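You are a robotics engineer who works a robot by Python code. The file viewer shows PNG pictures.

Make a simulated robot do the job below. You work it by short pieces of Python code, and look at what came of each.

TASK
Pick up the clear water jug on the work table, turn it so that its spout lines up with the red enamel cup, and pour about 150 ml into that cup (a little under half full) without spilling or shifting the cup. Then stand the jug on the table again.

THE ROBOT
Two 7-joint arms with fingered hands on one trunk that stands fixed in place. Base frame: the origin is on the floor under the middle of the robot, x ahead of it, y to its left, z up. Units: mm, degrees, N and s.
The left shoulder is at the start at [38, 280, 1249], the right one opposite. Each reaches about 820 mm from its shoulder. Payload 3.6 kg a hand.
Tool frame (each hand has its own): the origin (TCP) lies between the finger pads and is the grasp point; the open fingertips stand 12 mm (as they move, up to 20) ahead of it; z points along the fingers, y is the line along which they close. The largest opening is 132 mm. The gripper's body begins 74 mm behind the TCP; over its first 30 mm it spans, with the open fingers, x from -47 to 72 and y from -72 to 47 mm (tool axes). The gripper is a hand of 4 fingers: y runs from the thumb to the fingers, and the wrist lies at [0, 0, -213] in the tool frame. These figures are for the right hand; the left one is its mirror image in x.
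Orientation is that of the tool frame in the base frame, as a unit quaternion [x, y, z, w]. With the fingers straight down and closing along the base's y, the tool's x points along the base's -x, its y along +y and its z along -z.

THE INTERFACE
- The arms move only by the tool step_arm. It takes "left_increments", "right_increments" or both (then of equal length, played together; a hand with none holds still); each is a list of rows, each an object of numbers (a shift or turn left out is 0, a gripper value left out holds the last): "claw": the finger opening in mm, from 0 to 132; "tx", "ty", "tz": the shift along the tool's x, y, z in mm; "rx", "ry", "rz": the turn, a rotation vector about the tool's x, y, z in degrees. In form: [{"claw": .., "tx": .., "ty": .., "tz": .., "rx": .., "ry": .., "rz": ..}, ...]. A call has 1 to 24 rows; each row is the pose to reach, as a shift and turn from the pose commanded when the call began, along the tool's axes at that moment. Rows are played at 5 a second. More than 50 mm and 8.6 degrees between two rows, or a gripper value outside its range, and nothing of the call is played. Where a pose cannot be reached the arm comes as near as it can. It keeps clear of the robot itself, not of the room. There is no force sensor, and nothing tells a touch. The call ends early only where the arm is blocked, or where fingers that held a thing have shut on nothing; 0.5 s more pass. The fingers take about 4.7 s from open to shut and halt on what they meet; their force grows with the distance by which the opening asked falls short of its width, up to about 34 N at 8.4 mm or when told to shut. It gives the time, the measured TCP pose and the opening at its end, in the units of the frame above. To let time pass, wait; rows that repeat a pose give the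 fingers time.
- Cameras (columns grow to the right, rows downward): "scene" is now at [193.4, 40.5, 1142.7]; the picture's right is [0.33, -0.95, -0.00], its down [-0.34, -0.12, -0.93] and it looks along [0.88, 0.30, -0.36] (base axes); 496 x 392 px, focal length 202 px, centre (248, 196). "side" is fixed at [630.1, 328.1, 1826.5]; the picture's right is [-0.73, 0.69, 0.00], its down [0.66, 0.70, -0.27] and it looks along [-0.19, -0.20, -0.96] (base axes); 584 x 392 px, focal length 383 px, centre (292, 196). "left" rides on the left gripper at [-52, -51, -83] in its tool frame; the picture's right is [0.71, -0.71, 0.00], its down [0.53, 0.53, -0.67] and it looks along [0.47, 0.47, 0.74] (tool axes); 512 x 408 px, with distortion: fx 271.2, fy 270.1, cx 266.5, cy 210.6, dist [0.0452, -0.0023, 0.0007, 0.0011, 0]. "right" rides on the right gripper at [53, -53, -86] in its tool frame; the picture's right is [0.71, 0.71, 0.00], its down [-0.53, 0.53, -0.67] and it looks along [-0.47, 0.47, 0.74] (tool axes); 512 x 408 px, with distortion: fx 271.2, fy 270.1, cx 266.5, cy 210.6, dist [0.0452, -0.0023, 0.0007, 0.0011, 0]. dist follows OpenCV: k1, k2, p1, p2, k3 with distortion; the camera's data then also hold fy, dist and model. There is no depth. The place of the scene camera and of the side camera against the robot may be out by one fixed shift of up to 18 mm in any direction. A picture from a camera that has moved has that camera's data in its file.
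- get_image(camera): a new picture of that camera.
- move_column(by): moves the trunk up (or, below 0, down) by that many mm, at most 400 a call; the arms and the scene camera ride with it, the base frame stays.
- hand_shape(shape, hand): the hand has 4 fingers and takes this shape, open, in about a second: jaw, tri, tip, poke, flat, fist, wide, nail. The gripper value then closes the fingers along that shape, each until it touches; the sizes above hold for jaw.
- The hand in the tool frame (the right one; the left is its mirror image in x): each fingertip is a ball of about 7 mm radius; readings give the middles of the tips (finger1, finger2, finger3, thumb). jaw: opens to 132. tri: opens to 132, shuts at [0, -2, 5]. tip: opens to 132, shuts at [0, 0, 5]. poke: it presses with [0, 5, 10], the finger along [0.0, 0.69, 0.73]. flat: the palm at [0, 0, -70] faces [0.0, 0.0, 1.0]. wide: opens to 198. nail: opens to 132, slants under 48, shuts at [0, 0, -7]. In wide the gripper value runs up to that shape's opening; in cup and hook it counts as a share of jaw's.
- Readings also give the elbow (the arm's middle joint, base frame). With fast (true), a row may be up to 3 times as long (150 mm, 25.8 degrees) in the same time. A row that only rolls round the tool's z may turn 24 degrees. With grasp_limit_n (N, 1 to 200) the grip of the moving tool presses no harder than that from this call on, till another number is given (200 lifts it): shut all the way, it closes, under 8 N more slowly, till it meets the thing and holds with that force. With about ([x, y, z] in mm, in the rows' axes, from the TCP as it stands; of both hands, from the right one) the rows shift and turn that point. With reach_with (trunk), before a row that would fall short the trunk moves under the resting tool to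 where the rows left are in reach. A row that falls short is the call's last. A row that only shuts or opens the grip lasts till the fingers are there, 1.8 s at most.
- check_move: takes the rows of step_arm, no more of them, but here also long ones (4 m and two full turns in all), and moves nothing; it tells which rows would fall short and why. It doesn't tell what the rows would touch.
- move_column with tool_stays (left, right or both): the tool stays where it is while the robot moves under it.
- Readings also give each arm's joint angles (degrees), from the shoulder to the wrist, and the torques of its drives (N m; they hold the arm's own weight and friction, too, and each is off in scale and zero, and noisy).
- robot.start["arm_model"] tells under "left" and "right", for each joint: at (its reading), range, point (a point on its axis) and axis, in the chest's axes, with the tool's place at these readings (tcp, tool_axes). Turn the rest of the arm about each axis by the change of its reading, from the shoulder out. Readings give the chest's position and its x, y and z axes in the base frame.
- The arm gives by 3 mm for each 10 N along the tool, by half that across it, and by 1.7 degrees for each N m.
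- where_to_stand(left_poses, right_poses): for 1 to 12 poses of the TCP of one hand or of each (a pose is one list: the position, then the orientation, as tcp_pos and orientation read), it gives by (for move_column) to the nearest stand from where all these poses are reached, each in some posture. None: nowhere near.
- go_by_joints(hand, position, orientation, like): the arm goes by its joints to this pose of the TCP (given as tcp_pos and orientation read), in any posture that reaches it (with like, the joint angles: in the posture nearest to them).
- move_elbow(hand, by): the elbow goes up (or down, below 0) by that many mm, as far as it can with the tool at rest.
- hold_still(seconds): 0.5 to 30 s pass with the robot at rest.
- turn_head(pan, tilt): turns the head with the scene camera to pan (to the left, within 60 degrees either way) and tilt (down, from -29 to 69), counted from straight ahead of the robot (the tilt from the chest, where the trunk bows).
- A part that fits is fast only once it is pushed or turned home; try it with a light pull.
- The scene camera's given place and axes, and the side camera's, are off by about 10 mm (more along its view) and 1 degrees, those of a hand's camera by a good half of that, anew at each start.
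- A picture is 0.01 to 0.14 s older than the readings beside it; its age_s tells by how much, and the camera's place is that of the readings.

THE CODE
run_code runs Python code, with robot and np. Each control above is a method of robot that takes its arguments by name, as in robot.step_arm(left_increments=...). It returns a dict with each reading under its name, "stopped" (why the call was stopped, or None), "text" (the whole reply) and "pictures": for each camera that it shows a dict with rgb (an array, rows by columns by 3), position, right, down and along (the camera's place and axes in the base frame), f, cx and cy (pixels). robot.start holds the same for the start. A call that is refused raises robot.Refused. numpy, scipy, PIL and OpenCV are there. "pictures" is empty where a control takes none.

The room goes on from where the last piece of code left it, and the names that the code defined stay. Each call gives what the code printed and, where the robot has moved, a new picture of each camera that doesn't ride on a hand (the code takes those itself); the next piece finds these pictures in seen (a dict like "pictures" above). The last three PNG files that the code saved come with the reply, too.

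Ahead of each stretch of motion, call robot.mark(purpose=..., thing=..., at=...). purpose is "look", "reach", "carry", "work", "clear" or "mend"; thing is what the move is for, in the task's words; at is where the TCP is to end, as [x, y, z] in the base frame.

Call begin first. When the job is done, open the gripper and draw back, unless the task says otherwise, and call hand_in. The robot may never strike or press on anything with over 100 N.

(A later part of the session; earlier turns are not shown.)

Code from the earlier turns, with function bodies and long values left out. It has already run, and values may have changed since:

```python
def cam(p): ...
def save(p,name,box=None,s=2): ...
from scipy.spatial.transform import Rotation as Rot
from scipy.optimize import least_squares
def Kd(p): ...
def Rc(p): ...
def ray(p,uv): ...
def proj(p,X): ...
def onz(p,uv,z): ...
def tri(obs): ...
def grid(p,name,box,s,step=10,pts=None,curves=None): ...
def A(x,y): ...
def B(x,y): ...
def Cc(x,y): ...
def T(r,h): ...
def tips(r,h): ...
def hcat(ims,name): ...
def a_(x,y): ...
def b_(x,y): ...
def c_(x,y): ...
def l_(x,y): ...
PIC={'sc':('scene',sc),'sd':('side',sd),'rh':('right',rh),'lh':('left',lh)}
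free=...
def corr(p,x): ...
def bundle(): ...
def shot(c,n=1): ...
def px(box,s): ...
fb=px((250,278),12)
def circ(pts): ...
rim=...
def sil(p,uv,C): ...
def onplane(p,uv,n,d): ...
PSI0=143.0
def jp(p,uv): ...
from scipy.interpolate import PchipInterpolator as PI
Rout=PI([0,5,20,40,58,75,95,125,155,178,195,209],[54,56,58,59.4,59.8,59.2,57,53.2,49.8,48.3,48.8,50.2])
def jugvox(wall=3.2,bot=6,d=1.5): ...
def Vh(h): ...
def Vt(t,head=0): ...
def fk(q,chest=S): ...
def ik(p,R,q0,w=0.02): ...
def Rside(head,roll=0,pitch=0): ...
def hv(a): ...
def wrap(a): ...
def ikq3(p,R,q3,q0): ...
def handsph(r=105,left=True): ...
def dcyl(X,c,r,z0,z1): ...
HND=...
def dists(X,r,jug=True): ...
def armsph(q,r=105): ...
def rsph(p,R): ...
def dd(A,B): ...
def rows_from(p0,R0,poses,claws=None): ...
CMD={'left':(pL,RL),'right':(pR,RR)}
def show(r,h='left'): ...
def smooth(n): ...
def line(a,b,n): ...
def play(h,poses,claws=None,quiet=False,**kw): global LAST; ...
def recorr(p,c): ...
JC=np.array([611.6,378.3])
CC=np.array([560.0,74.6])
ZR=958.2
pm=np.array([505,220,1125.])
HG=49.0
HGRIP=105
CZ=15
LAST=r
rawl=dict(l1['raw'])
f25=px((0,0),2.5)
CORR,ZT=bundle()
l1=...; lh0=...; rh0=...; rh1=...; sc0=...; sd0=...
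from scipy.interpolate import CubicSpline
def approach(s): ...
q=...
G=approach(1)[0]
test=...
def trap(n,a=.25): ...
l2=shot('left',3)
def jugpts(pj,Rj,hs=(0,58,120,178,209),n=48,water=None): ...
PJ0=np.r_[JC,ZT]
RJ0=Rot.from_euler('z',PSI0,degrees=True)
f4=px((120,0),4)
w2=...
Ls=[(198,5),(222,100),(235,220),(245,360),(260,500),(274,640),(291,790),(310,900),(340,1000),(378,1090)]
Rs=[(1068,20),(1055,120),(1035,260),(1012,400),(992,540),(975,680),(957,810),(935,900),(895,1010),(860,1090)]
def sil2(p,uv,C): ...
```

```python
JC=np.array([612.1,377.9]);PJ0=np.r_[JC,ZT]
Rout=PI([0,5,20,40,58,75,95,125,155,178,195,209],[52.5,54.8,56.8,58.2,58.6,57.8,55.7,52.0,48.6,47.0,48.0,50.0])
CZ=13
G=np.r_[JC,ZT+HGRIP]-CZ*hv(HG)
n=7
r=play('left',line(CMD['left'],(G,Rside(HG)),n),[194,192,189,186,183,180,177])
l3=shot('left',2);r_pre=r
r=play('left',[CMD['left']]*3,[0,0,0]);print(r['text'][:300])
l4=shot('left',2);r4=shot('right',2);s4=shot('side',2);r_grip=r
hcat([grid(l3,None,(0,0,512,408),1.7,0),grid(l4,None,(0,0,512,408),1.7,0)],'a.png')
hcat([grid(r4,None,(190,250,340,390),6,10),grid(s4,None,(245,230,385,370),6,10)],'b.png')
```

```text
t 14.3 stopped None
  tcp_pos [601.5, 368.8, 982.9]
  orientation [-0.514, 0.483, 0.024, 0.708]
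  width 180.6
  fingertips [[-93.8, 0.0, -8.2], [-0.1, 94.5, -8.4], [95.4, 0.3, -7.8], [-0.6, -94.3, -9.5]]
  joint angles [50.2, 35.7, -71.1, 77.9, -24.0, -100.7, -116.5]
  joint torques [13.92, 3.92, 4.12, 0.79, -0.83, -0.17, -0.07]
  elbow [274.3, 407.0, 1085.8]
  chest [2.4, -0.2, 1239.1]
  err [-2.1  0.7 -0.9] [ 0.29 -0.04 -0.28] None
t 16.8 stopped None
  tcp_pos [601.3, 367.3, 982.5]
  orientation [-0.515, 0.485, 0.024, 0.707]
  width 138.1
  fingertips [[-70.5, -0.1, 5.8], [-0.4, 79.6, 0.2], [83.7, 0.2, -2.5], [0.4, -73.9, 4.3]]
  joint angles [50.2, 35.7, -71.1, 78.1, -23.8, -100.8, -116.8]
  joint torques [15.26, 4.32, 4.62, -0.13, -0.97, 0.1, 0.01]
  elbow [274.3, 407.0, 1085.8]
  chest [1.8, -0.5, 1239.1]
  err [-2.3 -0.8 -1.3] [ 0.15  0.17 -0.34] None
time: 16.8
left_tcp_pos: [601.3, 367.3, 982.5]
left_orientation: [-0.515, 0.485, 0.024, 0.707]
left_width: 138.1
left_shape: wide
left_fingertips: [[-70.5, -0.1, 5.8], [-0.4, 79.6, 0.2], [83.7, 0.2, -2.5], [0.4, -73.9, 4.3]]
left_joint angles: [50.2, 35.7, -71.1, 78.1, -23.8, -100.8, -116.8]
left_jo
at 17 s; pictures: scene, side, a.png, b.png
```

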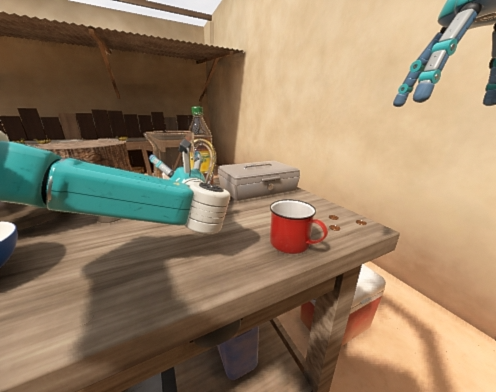

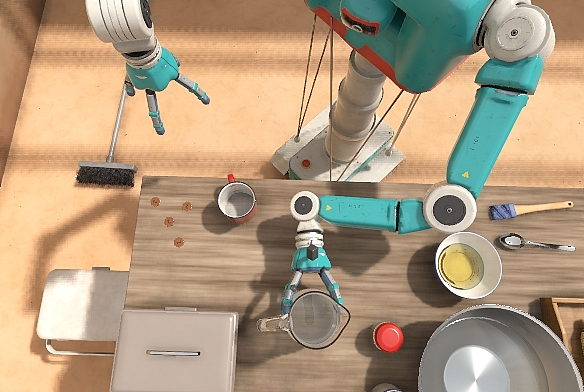

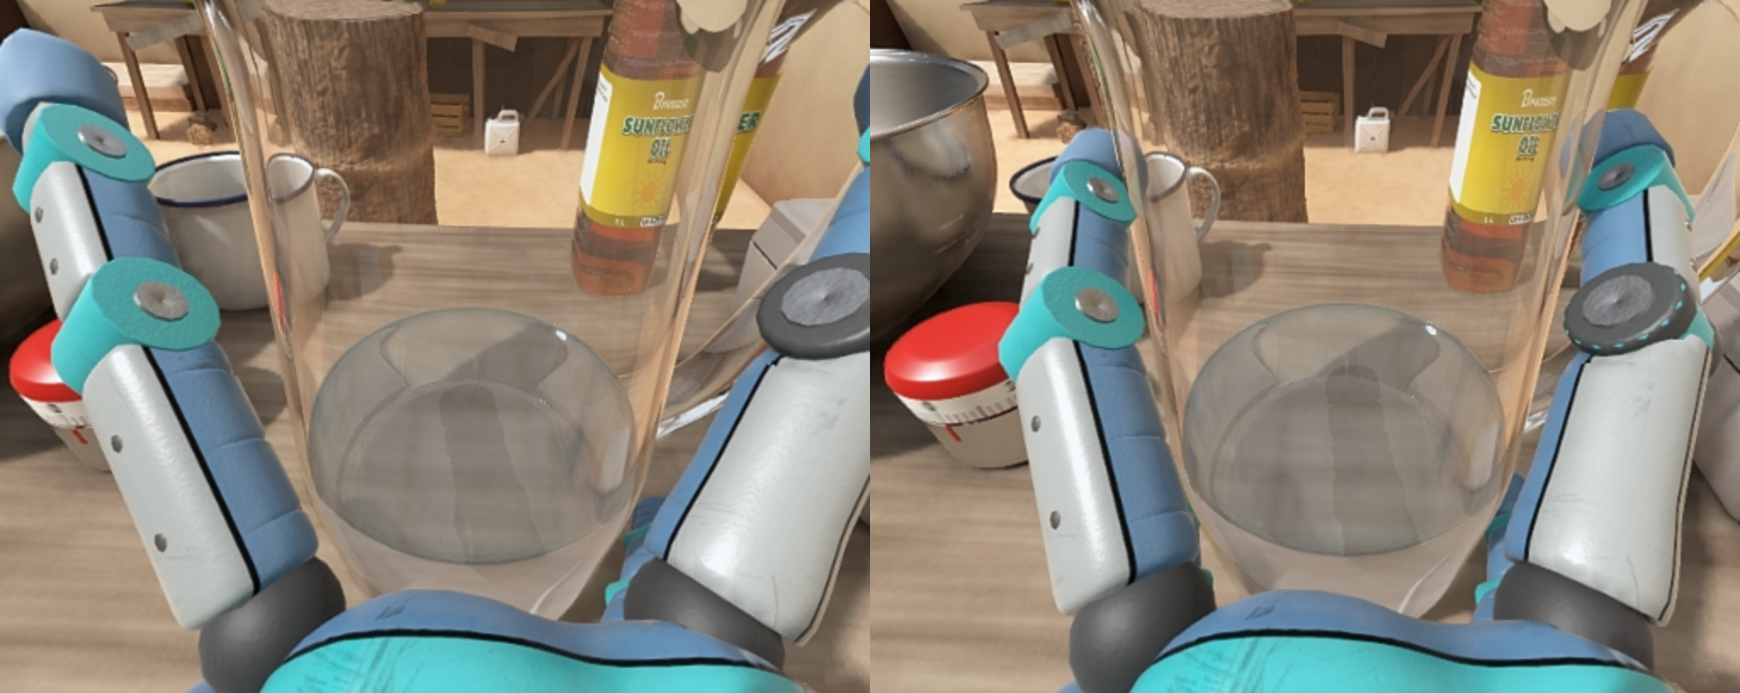

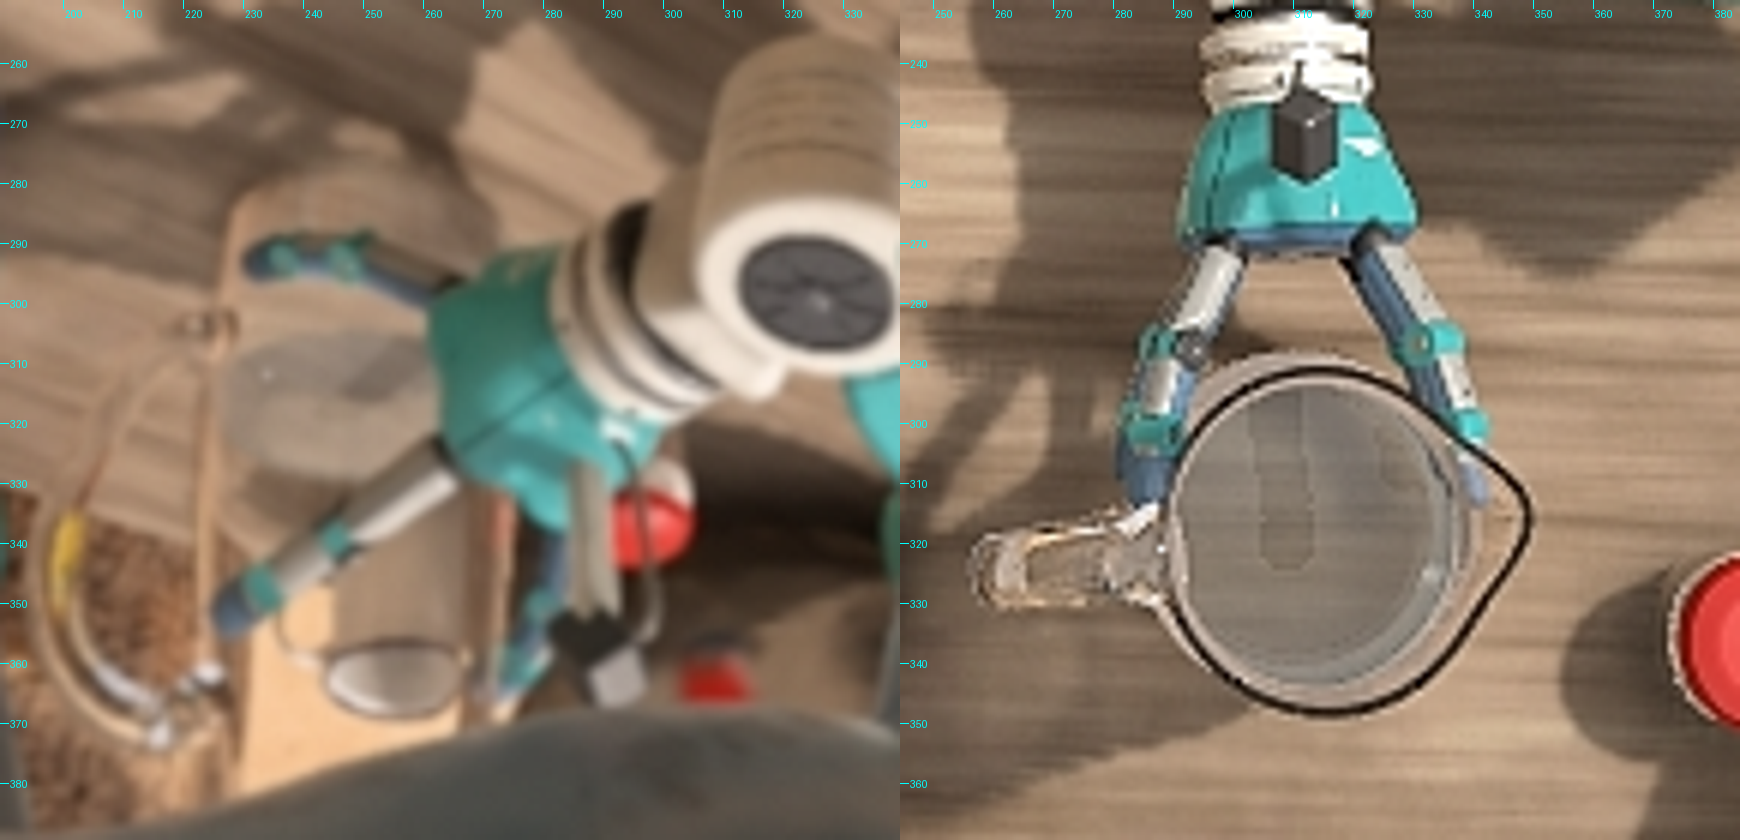

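```python
robot.mark(purpose='carry',thing='clear water jug',at=[430,45,1050])
r=play('left',line(CMD['left'],(G+[0,0,20],Rside(HG)),6));r_lift=r
l5=shot('left',2);r5=shot('right',2);s5=shot('side',2)
hcat([grid(l4,None,(0,0,512,408),1.7,0),grid(l5,None,(0,0,512,408),1.7,0)],'a.png')
hcat([grid(r5,None,(190,250,340,390),6,10),grid(s5,None,(245,230,385,370),6,10)],'b.png')
```

```text
t 18.9 stopped None
  tcp_pos [603.2, 367.3, 1002.1]
  orientation [-0.516, 0.485, 0.025, 0.705]
  width 137.4
  fingertips [[-69.5, -0.1, 6.3], [-0.4, 79.6, 0.2], [83.7, 0.2, -2.5], [0.4, -73.9, 4.3]]
  joint angles [51.4, 37.4, -70.1, 81.4, -22.8, -102.1, -119.0]
  joint torques [22.72, 6.42, 7.85, 1.28, -4.06, -1.08, 0.01]
  elbow [278.4, 414.6, 1095.9]
  chest [4.6, -0.2, 1238.5]
  err [-0.4 -0.8 -1.7] [ 0.    0.34 -0.2 ] None
at 19 s; pictures: scene, side, a.png, b.png
```

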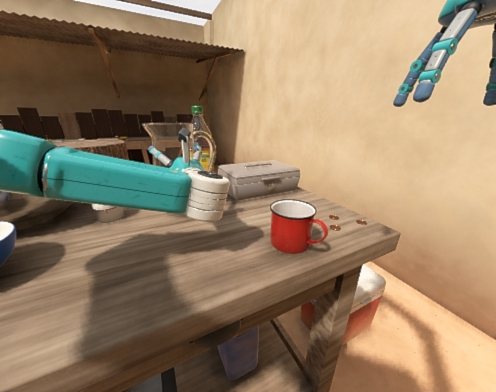

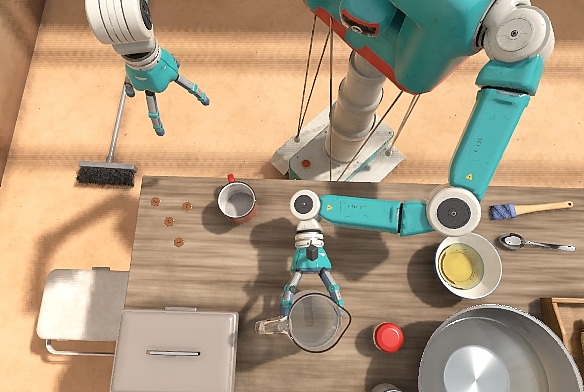

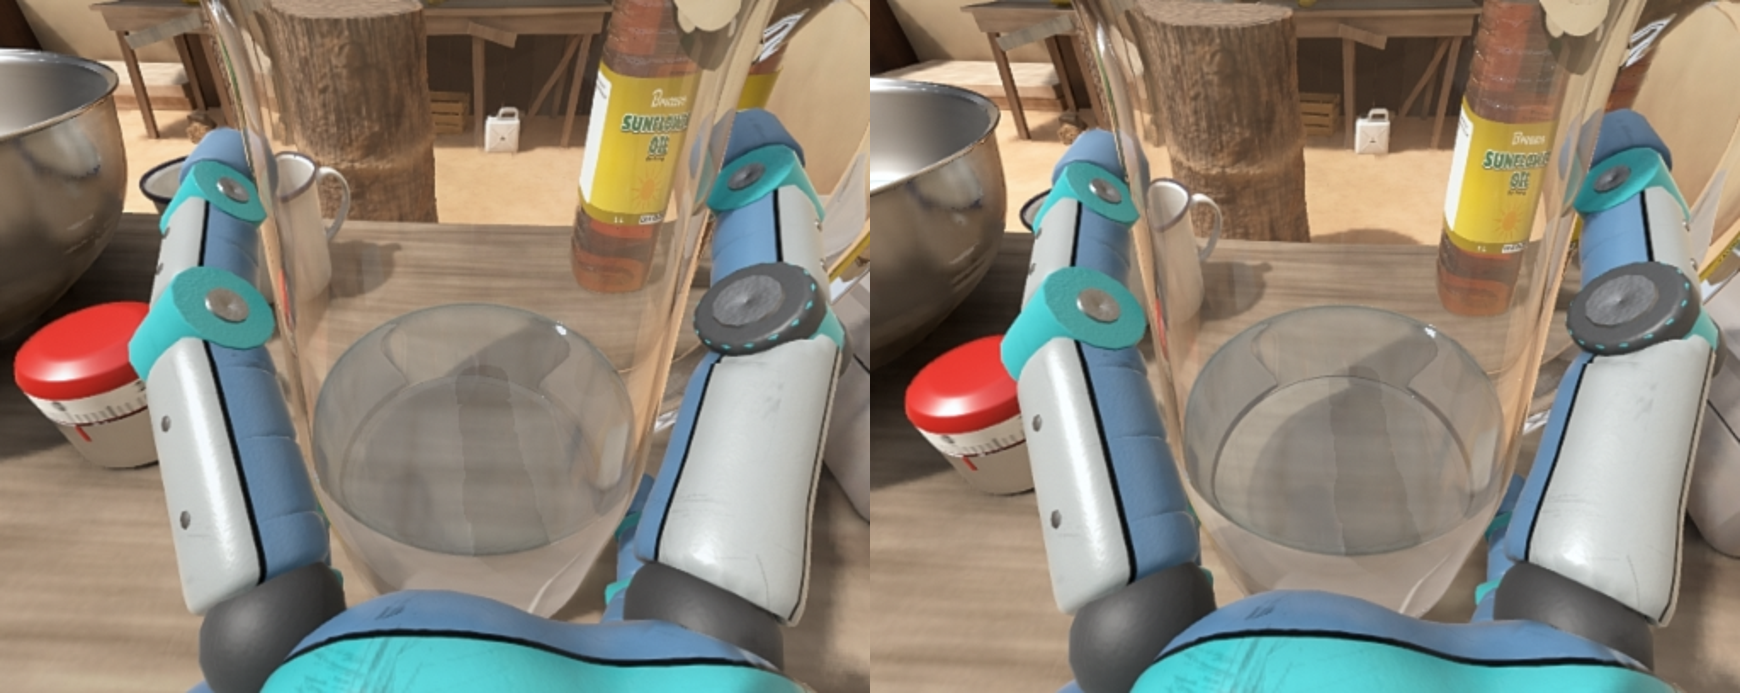

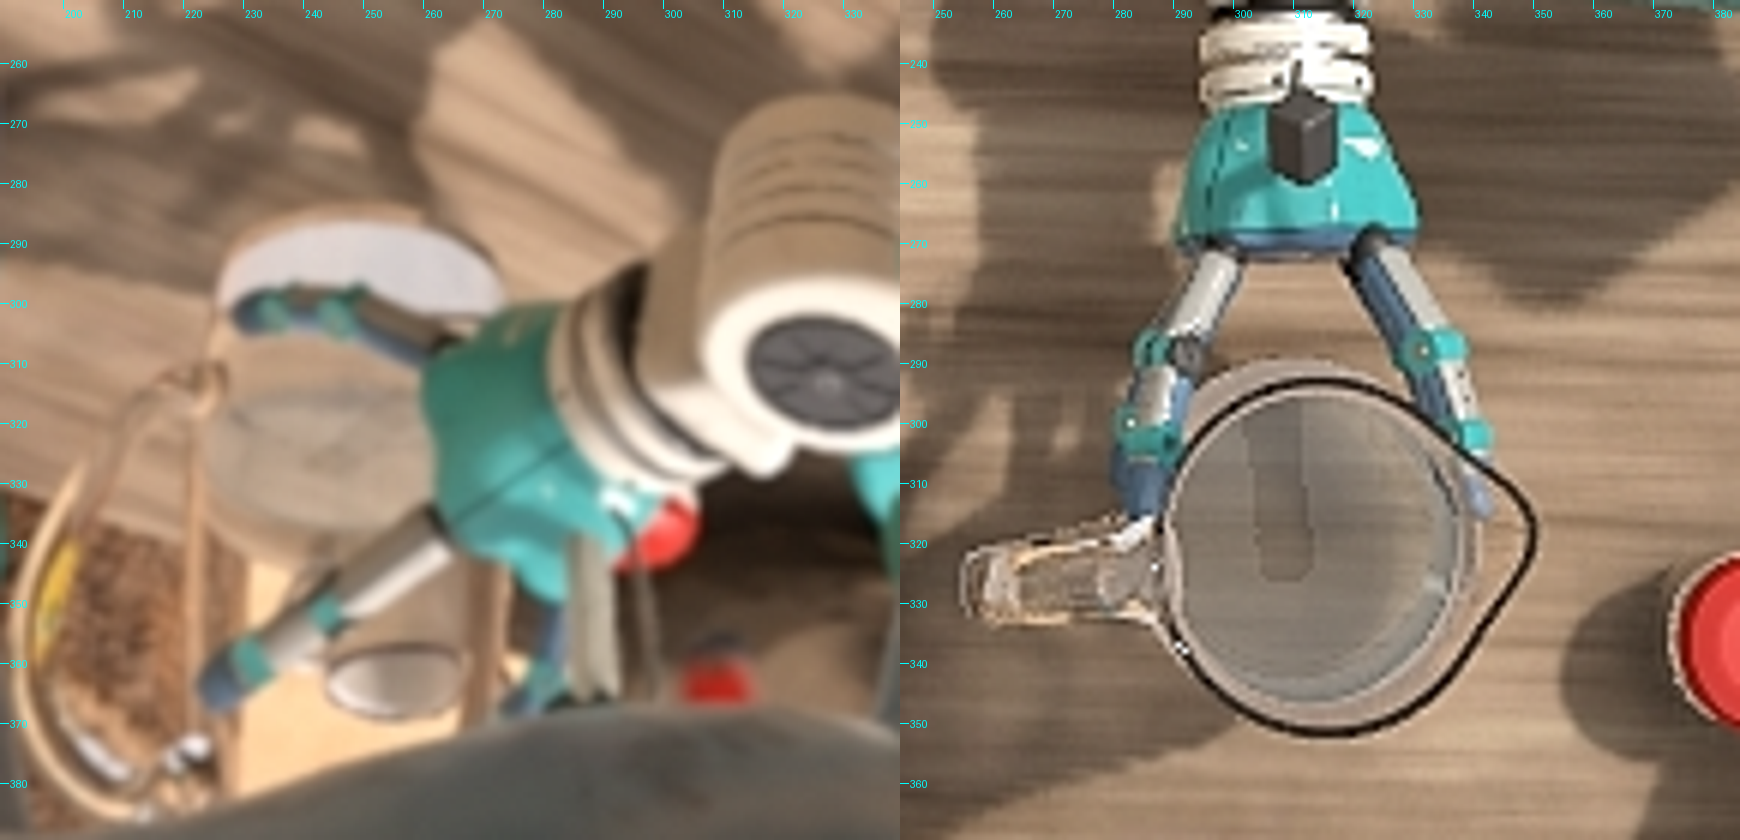

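```python
def rimpts(p,pj,Rj,angs,h=209,span=5):
    g=p['rgb'].astype(float).mean(2);out=[]
    from scipy.ndimage import map_coordinates
    for a in angs:
        R0=49+13*np.exp(-(np.radians(a)/0.42)**2);rr=R0+np.linspace(-span,span,41)
        X=pj+Rj.apply(np.c_[rr*np.cos(np.radians(a)),rr*np.sin(np.radians(a)),np.full(41,h)])
        uv=proj(p,X);v=map_coordinates(g,[uv[:,1],uv[:,0]],order=3)
        w=np.clip(v.min()+25-v,0,None);out.append((a,(w@rr)/w.sum(),v.min()))
    return np.array(out)
def fitrim(p,pj,Rj):
    o=rimpts(p,pj,Rj,np.arange(-160,161,3.));o=o[o[:,2]<70]
    xy=np.c_[o[:,1]*np.cos(np.radians(o[:,0])),o[:,1]*np.sin(np.radians(o[:,0]))]
    def f(x):
        d=xy-x[:2];a=np.arctan2(d[:,1],d[:,0])-np.radians(x[3]);return np.hypot(*d.T)-x[2]-x[4]*np.exp(-(a/x[5])**2)
    s=least_squares(f,[0,0,49,0,13,.42],loss='soft_l1');return s.x.round(2),s.fun.std().round(2),len(o)
print('start',fitrim(sd0,PJ0,RJ0));print('grip',fitrim(s4,PJ0,RJ0))
x=fitrim(s4,PJ0,RJ0)[0];x0=fitrim(sd0,PJ0,RJ0)[0]
pg,Rg=T(r_grip,'left')
PJ1=PJ0+RJ0.apply([x[0]-x0[0],x[1]-x0[1],0]);RJ1=Rot.from_euler('z',PSI0+x[3],degrees=True)
TJp,TJR=Rg.inv().apply(PJ1-pg),Rg.inv()*RJ1
def jug_of(p,R): return p+R.apply(TJp),R*TJR
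def tool_of(pj,Rj): R=Rj*TJR.inv(); return pj-R.apply(TJp),R
print('lift',fitrim(s5,*jug_of(*T(r_lift,'left'))))
LIP=np.array([63,0,209.]);GC=np.array([0,0,105.]);PSI=20.
def RJ(psi,th): return Rot.from_euler('ZY',[psi,th],degrees=True)
dfun=PI([0,25,45,58,65,80],[75,52,30,17,12,12]);Hfun=PI([0,25,45,58,65,80],[180,125,72,38,23,20])
OFF=np.zeros(3)
def pourj(th):
    R=RJ(PSI,th);return np.r_[CC,ZR+Hfun(th)]-dfun(th)*hv(PSI)-R.apply(LIP)+OFF,R
def pour(th): return tool_of(*pourj(th))
pj_s,Rj_s=jug_of(*CMD['left']);g_s=pj_s+Rj_s.apply(GC);psi_s=Rj_s.as_euler('ZYX',degrees=True);print(psi_s)
def gpt(th): a,b=pourj(th);return a+b.apply(GC)
print([gpt(t).round() for t in(0,25,45,58,65,72)])
kk=[0,.33,.68,1]
csp=CubicSpline(kk,np.array([g_s,[532,292,1038],[458,160,1048],gpt(25)]),bc_type='natural')
def carryj(s):
    R=RJ(PI(kk,[psi_s[0],106,60,PSI])(s),PI(kk,[0,0,5,25])(s));return csp(s)-R.apply(GC),R
q=np.array(LAST['left_joint angles']);RS=rsph(*T(LAST,'right'))
def chk(pj,Rj,q):
    q,e=ik(*tool_of(pj,Rj),q);J=jugpts(pj,Rj,hs=range(0,210,11));A_=armsph(q,78)
    dj=dists(J,0,False);da=dists(*A_,False)
    print(q.round().astype(int),round(e),'jug',{k:v for k,v in dj.items() if v<90},'arm',{k:v for k,v in da.items() if v<90},'rh',dd((J,np.full(len(J),10)),RS));return q
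for s in np.linspace(0,1,9)[1:]: q=chk(*carryj(s),q)
for t in(35,45,52,58,62,65,70,75): q=chk(*pourj(t),q)
```

```text
start (array([ 0.56,  0.31, 48.83,  0.57, 12.84,  0.34]), np.float64(0.18), 106)
grip (array([-1.000e-02, -4.800e-01,  4.882e+01,  5.500e-01,  1.291e+01,
        3.400e-01]), np.float64(0.16), 105)
lift (array([ 0.28, -1.5 , 48.73, -0.23, 12.93,  0.34]), np.float64(0.38), 103)
[1.43887449e+02 2.25173037e-01 1.78180385e-02]
[array([ 430.,   27., 1034.]), array([ 416.,   22., 1016.]), array([ 421.,   24., 1001.]), array([430.,  27., 995.]), array([435.,  29., 994.]), array([ 437.,   30., 1007.])]
[  49   46  -74  100  -26 -100 -120] 0 jug {'table': 34} arm {'bowl': 88, 'table': 76} rh 335
[  47   54  -77  115  -31  -94 -119] 0 jug {'table': 47} arm {'table': 88} rh 282
[  46   61  -81  125  -37  -84 -117] 0 jug {'table': 57} arm {} rh 230
[  47   66  -85  130  -45  -71 -112] 0 jug {'cup': 68, 'table': 63} arm {} rh 180
[  48   69  -87  131  -54  -55 -103] 0 jug {'cup': 38, 'table': 62} arm {} rh 151
[ 49  67 -88 127 -67 -41 -89] 0 jug {'cup': 26, 'table': 53} arm {'cup': 83} rh 135
[ 55  62 -92 119 -88 -33 -60] 0 jug {'cup': 39, 'table': 37} arm {'cup': 53, 'table': 76} rh 89
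[  66   52 -104  108 -108  -38  -27] 0 jug {'cup': 66, 'table': 54} arm {'cup': 72, 'table': 62} rh 45
[  66   50 -106  106 -107  -40  -17] 0 jug {'cup': 63, 'table': 63} arm {'cup': 59, 'table': 56} rh 52
[  66   49 -107  104 -107  -43   -7] 0 jug {'cup': 52, 'table': 66} arm {'cup': 39, 'table': 46} rh 64
[  66   48 -108  103 -107  -44    0] 0 jug {'cup': 41, 'table': 65} arm {'cup': 25, 'table': 40} rh 75
[  66   48 -108  102 -107  -45    6] 0 jug {'cup': 31, 'table': 65} arm {'cup': 15, 'table': 37} rh 86
[  66   48 -109  101 -107  -46   10] 0 jug {'cup': 23, 'table': 63} arm {'cup': 10, 'table': 34} rh 93
[  67   48 -109  101 -106  -46   13] 0 jug {'cup': 20, 'table': 65} arm {'cup': 8, 'table': 35} rh 92
[  68   48 -109  102 -105  -46   18] 0 jug {'cup': 19, 'table': 75} arm {'cup': 11, 'table': 44} rh 89
[  69   49 -109  104 -103  -46   22] 0 jug {'cup': 18, 'table': 84} arm {'cup': 13, 'table': 52} rh 87
at 19 s; pictures: none, as the robot has not moved
```

```python
PSI=15.
dfun=PI([0,25,45,58,65,80],[75,52,30,17,12,12]);Hfun=PI([0,25,45,58,65,72,80],[195,140,86,50,34,28,26])
kk=[0,.33,.68,1]
csp=CubicSpline(kk,np.array([g_s,[522,298,1040],[442,176,1048],gpt(25)]),bc_type='natural')
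q=np.array(LAST['left_joint angles'])
for s in np.linspace(0,1,9)[1:]: q=chk(*carryj(s),q)
for t in(35,45,52,58,62,65,70,75): q=chk(*pourj(t),q)
ps=[tool_of(*carryj(s)) for s in trap(24,.2)]
al=[CMD['left']]+ps
st=np.array([(np.linalg.norm(b[0]-a[0]),np.degrees((b[1]*a[1].inv()).magnitude())) for a,b in zip(al,al[1:])]);print(st.max(0))
mc=min(dists(jugpts(*carryj(s),hs=range(0,210,11)),0,False)['cup'] for s in np.linspace(0,1,30));print(mc);assert mc>30
robot.mark(purpose='carry',thing='clear water jug',at=ps[-1][0].round(1).tolist())
r=play('left',ps);r6r=r
l6=shot('left',2);r6=shot('right',2);s6=shot('side',2);c6=shot('scene',2)
J=jugpts(*jug_of(*T(r,'left')),hs=(0,209))
hcat([grid(l5,None,(0,0,512,408),1.7,0),grid(l6,None,(0,0,512,408),1.7,0)],'a.png')
hcat([grid(r6,None,(200,150,440,390),3.5,20,proj(r6,J)),grid(s6,None,(190,90,340,240),5.6,10,proj(s6,J))],'b.png')
```

```text
[  48   47  -74  101  -26 -100 -120] 0 jug {'table': 36} arm {'bowl': 88, 'table': 77} rh 335
[  47   55  -78  117  -31  -95 -119] 0 jug {'table': 49} arm {} rh 286
[  45   63  -82  127  -38  -85 -117] 0 jug {'table': 59} arm {} rh 235
[  45   69  -85  133  -47  -72 -112] 0 jug {'cup': 84, 'table': 63} arm {} rh 192
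[  46   72  -88  133  -57  -56 -102] 0 jug {'cup': 60, 'table': 61} arm {} rh 170
[ 48  71 -89 129 -72 -41 -85] 0 jug {'cup': 46, 'table': 55} arm {} rh 154
[ 58  65 -96 120 -95 -35 -52] 0 jug {'cup': 51, 'table': 45} arm {'cup': 67, 'table': 83} rh 104
[  72   54 -109  107 -115  -42  -16] 0 jug {'cup': 70, 'table': 58} arm {'cup': 72, 'table': 73} rh 48
[  72   52 -111  106 -114  -44   -8] 0 jug {'cup': 70, 'table': 65} arm {'cup': 72, 'table': 68} rh 52
[  72   51 -112  104 -113  -47    2] 0 jug {'cup': 61, 'table': 70} arm {'cup': 51, 'table': 60} rh 62
[  72   50 -113  102 -113  -48    8] 0 jug {'cup': 50, 'table': 70} arm {'cup': 36, 'table': 53} rh 71
[  72   49 -114  101 -112  -49   15] 0 jug {'cup': 40, 'table': 70} arm {'cup': 24, 'table': 49} rh 82
[  72   49 -114  100 -112  -50   19] 0 jug {'cup': 33, 'table': 69} arm {'cup': 17, 'table': 46} rh 89
[  72   49 -114  100 -112  -50   22] 0 jug {'cup': 30, 'table': 71} arm {'cup': 15, 'table': 46} rh 93
[  73   49 -115  100 -111  -51   26] 0 jug {'cup': 26, 'table': 78} arm {'cup': 15, 'table': 51} rh 96
[  74   50 -115  101 -109  -50   31] 0 jug {'cup': 24, 'table': 87} arm {'cup': 17, 'table': 59} rh 94
[22.64374052  8.09360336]
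45
t 24.2 stopped None
  tcp_pos [409.0, 52.1, 1030.2]
  orientation [0.063, 0.695, -0.689, 0.196]
  width 137.4
  fingertips [[-69.5, -0.1, 6.3], [-0.4, 79.6, 0.2], [83.7, 0.2, -2.5], [0.4, -73.9, 4.3]]
  joint angles [66.6, 56.0, -100.9, 108.6, -121.6, -35.9, -13.3]
  joint torques [17.18, 3.85, 11.05, 3.7, 0.56, -4.1, 0.17]
  elbow [278.2, 476.5, 1197.3]
  chest [3.9, 1.3, 1238.7]
  err [-1.1  1.4  2.1] [ 0.69 -0.64  0.16] None
at 24 s; pictures: scene, side, a.png, b.png
```

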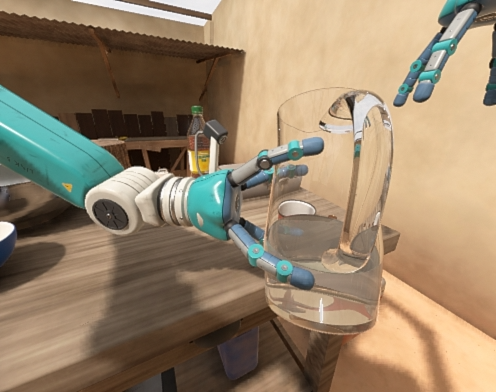

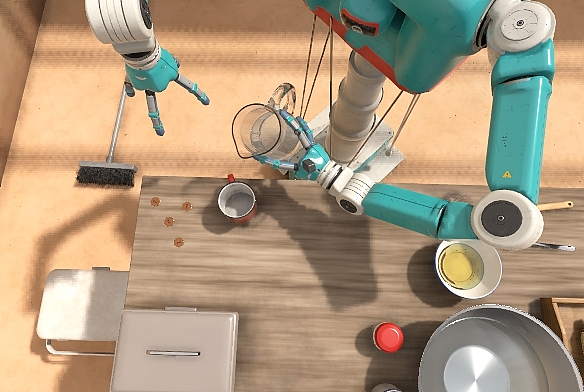

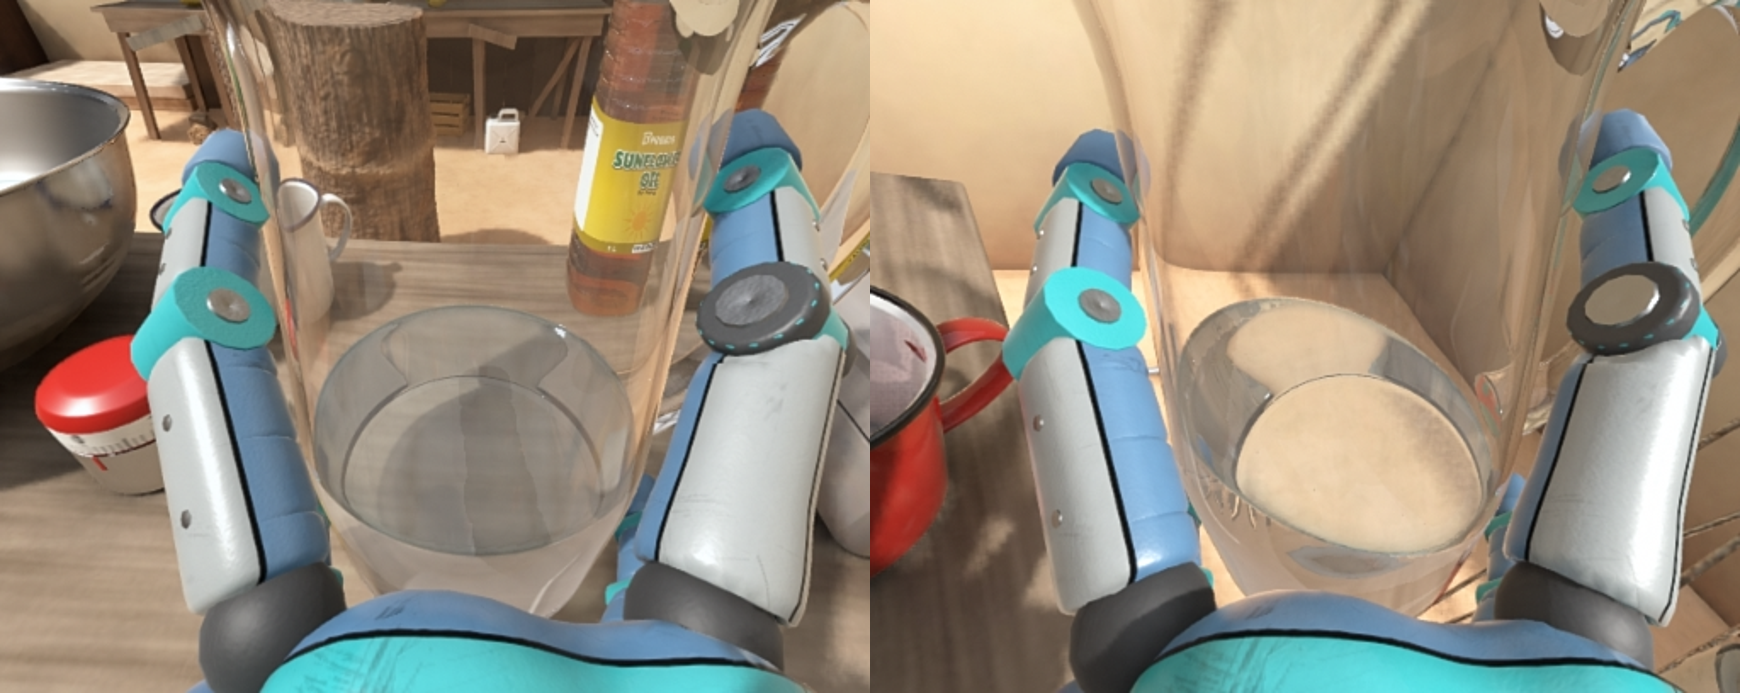

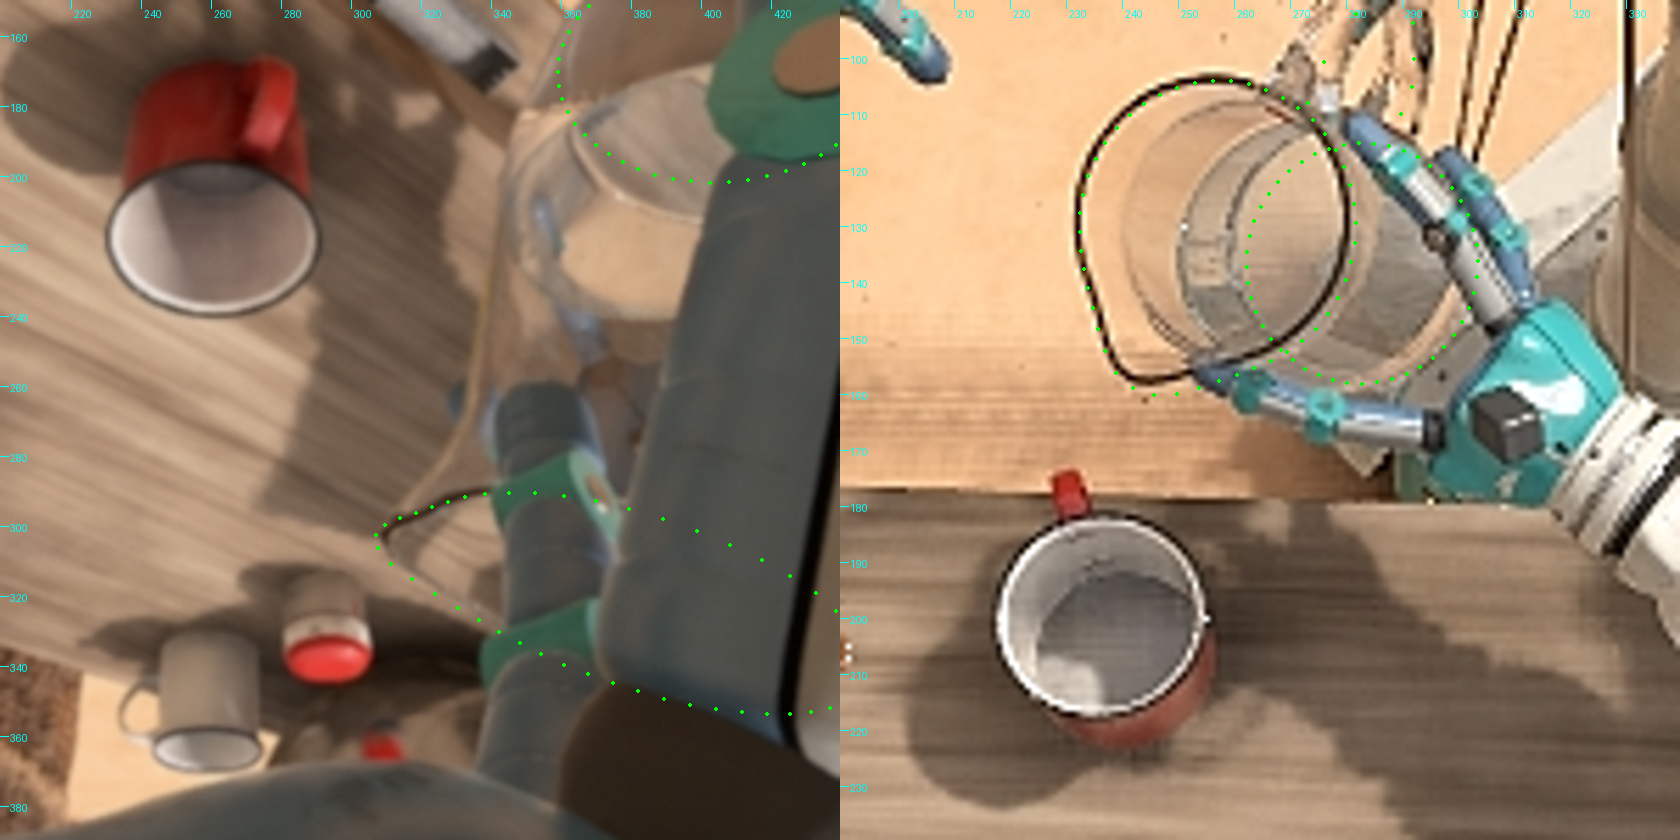

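```python
robot.mark(purpose='work',thing='pour from the clear water jug into the red enamel cup',at=pour(70)[0].round(1).tolist())
r=play('left',[pour(25+33*s) for s in trap(13,.25)]);r7r=r
def state(r):
    pj,Rj=jug_of(*T(r,'left'));lip=pj+Rj.apply(LIP);print('jug psi,th,roll',Rj.as_euler('ZYX',degrees=True).round(2),'tilt',np.degrees(np.arccos(Rj.apply([0,0,1])[2])).round(2),'lip-cup',(lip-np.r_[CC,ZR]).round(1));return pj,Rj
pj,Rj=state(r)
l7=shot('left',2);r7=shot('right',4);s7=shot('side',3);c7=shot('scene',2)
J=jugpts(pj,Rj,hs=(0,209))
hcat([grid(l6,None,(0,0,512,408),1.7,0),grid(l7,None,(0,0,512,408),1.7,0)],'a.png')
hcat([grid(r7,None,(210,160,370,340),5,20,proj(r7,J)),grid(s7,None,(190,110,320,240),7,10,proj(s7,J))],'b.png')
```

```text
t 27.3 stopped None
  tcp_pos [423.1, 53.7, 1004.8]
  orientation [0.149, -0.666, 0.731, 0.002]
  width 137.4
  fingertips [[-69.5, -0.1, 6.3], [-0.4, 79.6, 0.2], [83.7, 0.2, -2.5], [0.4, -73.9, 4.3]]
  joint angles [67.4, 51.1, -107.2, 101.6, -117.1, -44.6, 16.5]
  joint torques [17.77, 3.4, 10.55, 3.33, 0.38, -4.16, 0.23]
  elbow [294.6, 456.3, 1186.4]
  chest [4.7, 0.7, 1239.5]
  err [ 0.6 -0.3  1.5] [0.19 0.13 0.04] None
jug psi,th,roll [15.38 58.08  0.4 ] tilt 58.08 lip-cup [-15.8  -4.7  51.3]
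at 27 s; pictures: scene, side, a.png, b.png
```

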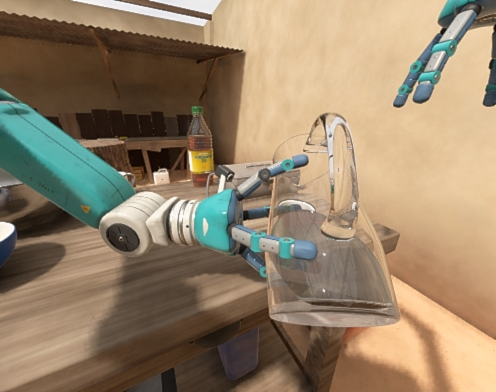

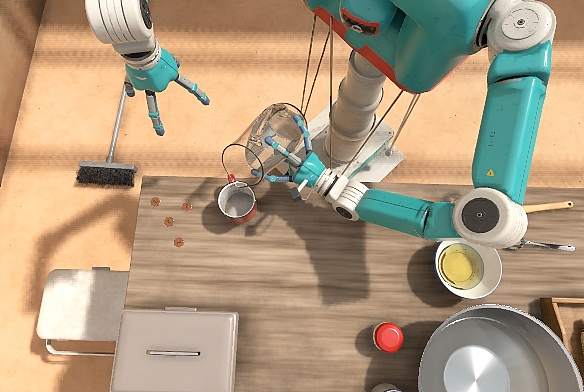

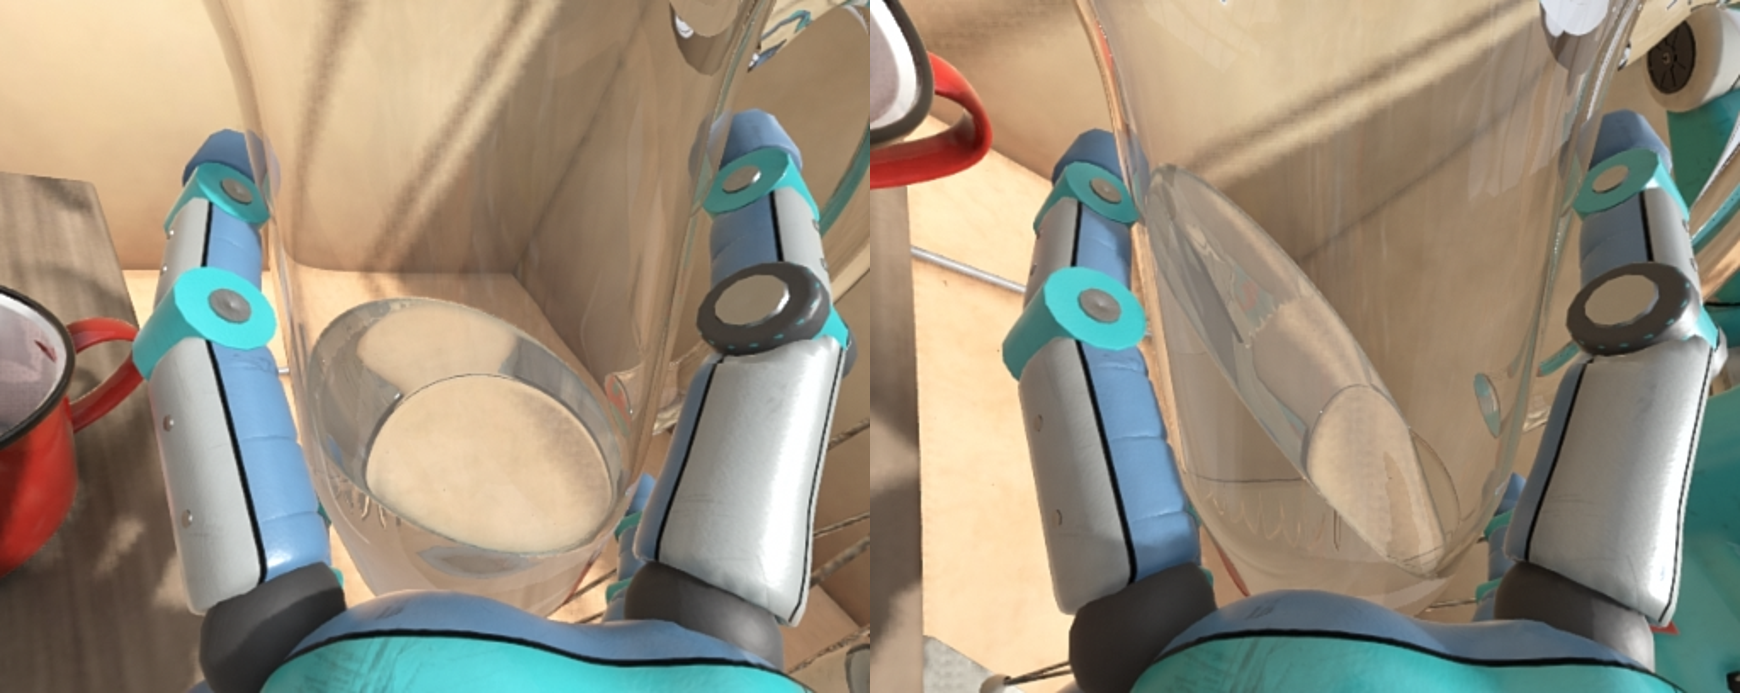

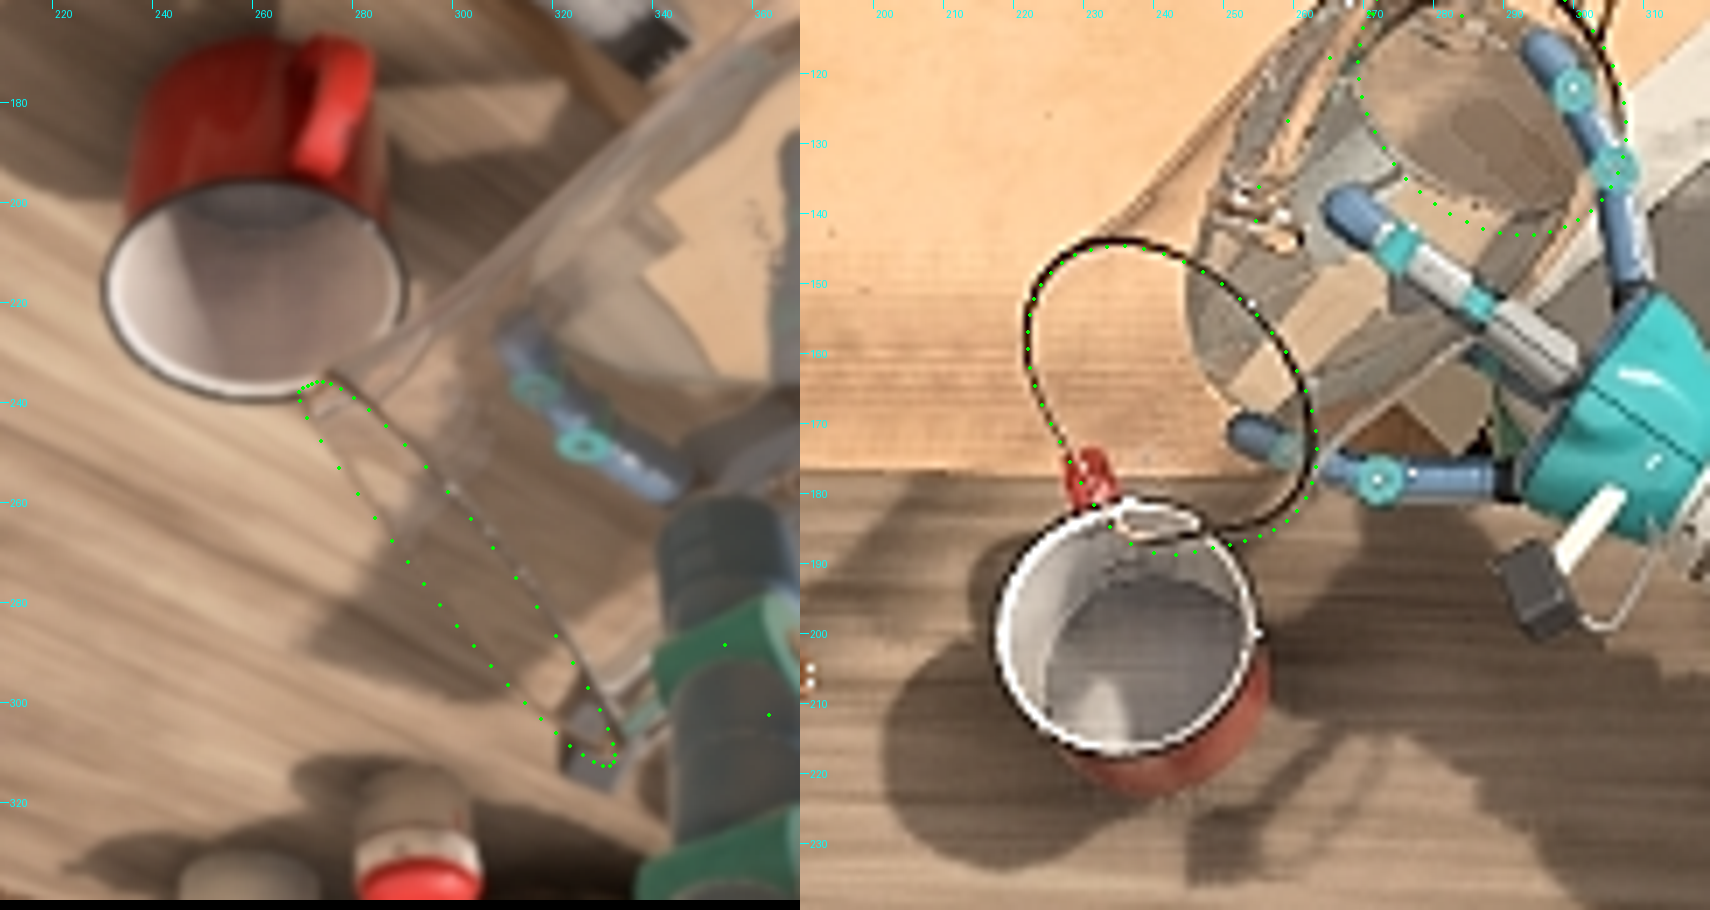

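```python
def Rin(z,ph,wall): return Rout(z)-wall+13*np.clip((z-175)/34,0,1)**1.3*np.exp(-(ph/0.34)**2)
def jugvox(wall=3.0,bot=6,d=1.5):
    x,y,z=np.meshgrid(np.arange(-60,66,d)+d/2,np.arange(0,60,d)+d/2,np.arange(bot,209,d)+d/2,indexing='ij')
    m=np.hypot(x,y)<Rin(z,np.arctan2(y,x),wall); return x[m],z[m],2*d**3/1000
vx,vz,dv=jugvox()
def Vt(t,head=0,lx=60.3):
    t=np.radians(t); return ((vz-209)*np.cos(t)-(vx-lx)*np.sin(t)<head).sum()*dv
V0=Vh(70.3);print(V0,[(t,round(Vt(t)),round(Vt(t,lx=47))) for t in range(62,80,1)])
def outline(th,V):
    t=np.radians(th);lv=np.sort(vz*np.cos(t)-vx*np.sin(t))[int(V/dv)];L=[]
    zz=np.linspace(6,209,800)
    for ph in np.linspace(-np.pi,np.pi,60):
        f=zz*np.cos(t)-Rin(zz,ph,3)*np.cos(ph)*np.sin(t)-lv;i=np.argmax(f>0)
        if i>0: R_=Rin(zz[i],ph,3);L.append([R_*np.cos(ph),R_*np.sin(ph),zz[i]])
    return np.array(L)
O=pj+Rj.apply(outline(58.08,V0))
hcat([grid(l7,None,(130,60,380,360),3.3,20,proj(l7,O)),grid(r7,None,(260,130,410,280),6,20,proj(r7,O))],'a.png')
def cupring(z,r=38.3,n=60):
    a=np.linspace(0,2*np.pi,n,endpoint=False);return np.c_[CC[0]+r*np.cos(a),CC[1]+r*np.sin(a),np.full(n,z)]
cp=np.vstack([cupring(ZR,43.7),cupring(ZT+3,37)])
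hcat([grid(l1,None,(300,215,400,320),8,10,proj(l1,cp)),grid(s7,None,(210,172,262,228),14,5,proj(s7,cp))],'b.png')
grid(l1,'c.png',(300,215,410,320),10,10)
```

```text
604.1708999999998 [(62, 778, 980), (63, 737, 946), (64, 697, 910), (65, 656, 872), (66, 615, 833), (67, 576, 793), (68, 536, 753), (69, 497, 713), (70, 458, 673), (71, 421, 633), (72, 384, 594), (73, 348, 554), (74, 313, 516), (75, 280, 477), (76, 246, 441), (77, 216, 402), (78, 187, 367), (79, 159, 331)]
at 27 s; pictures: a.png, b.png, c.png
```

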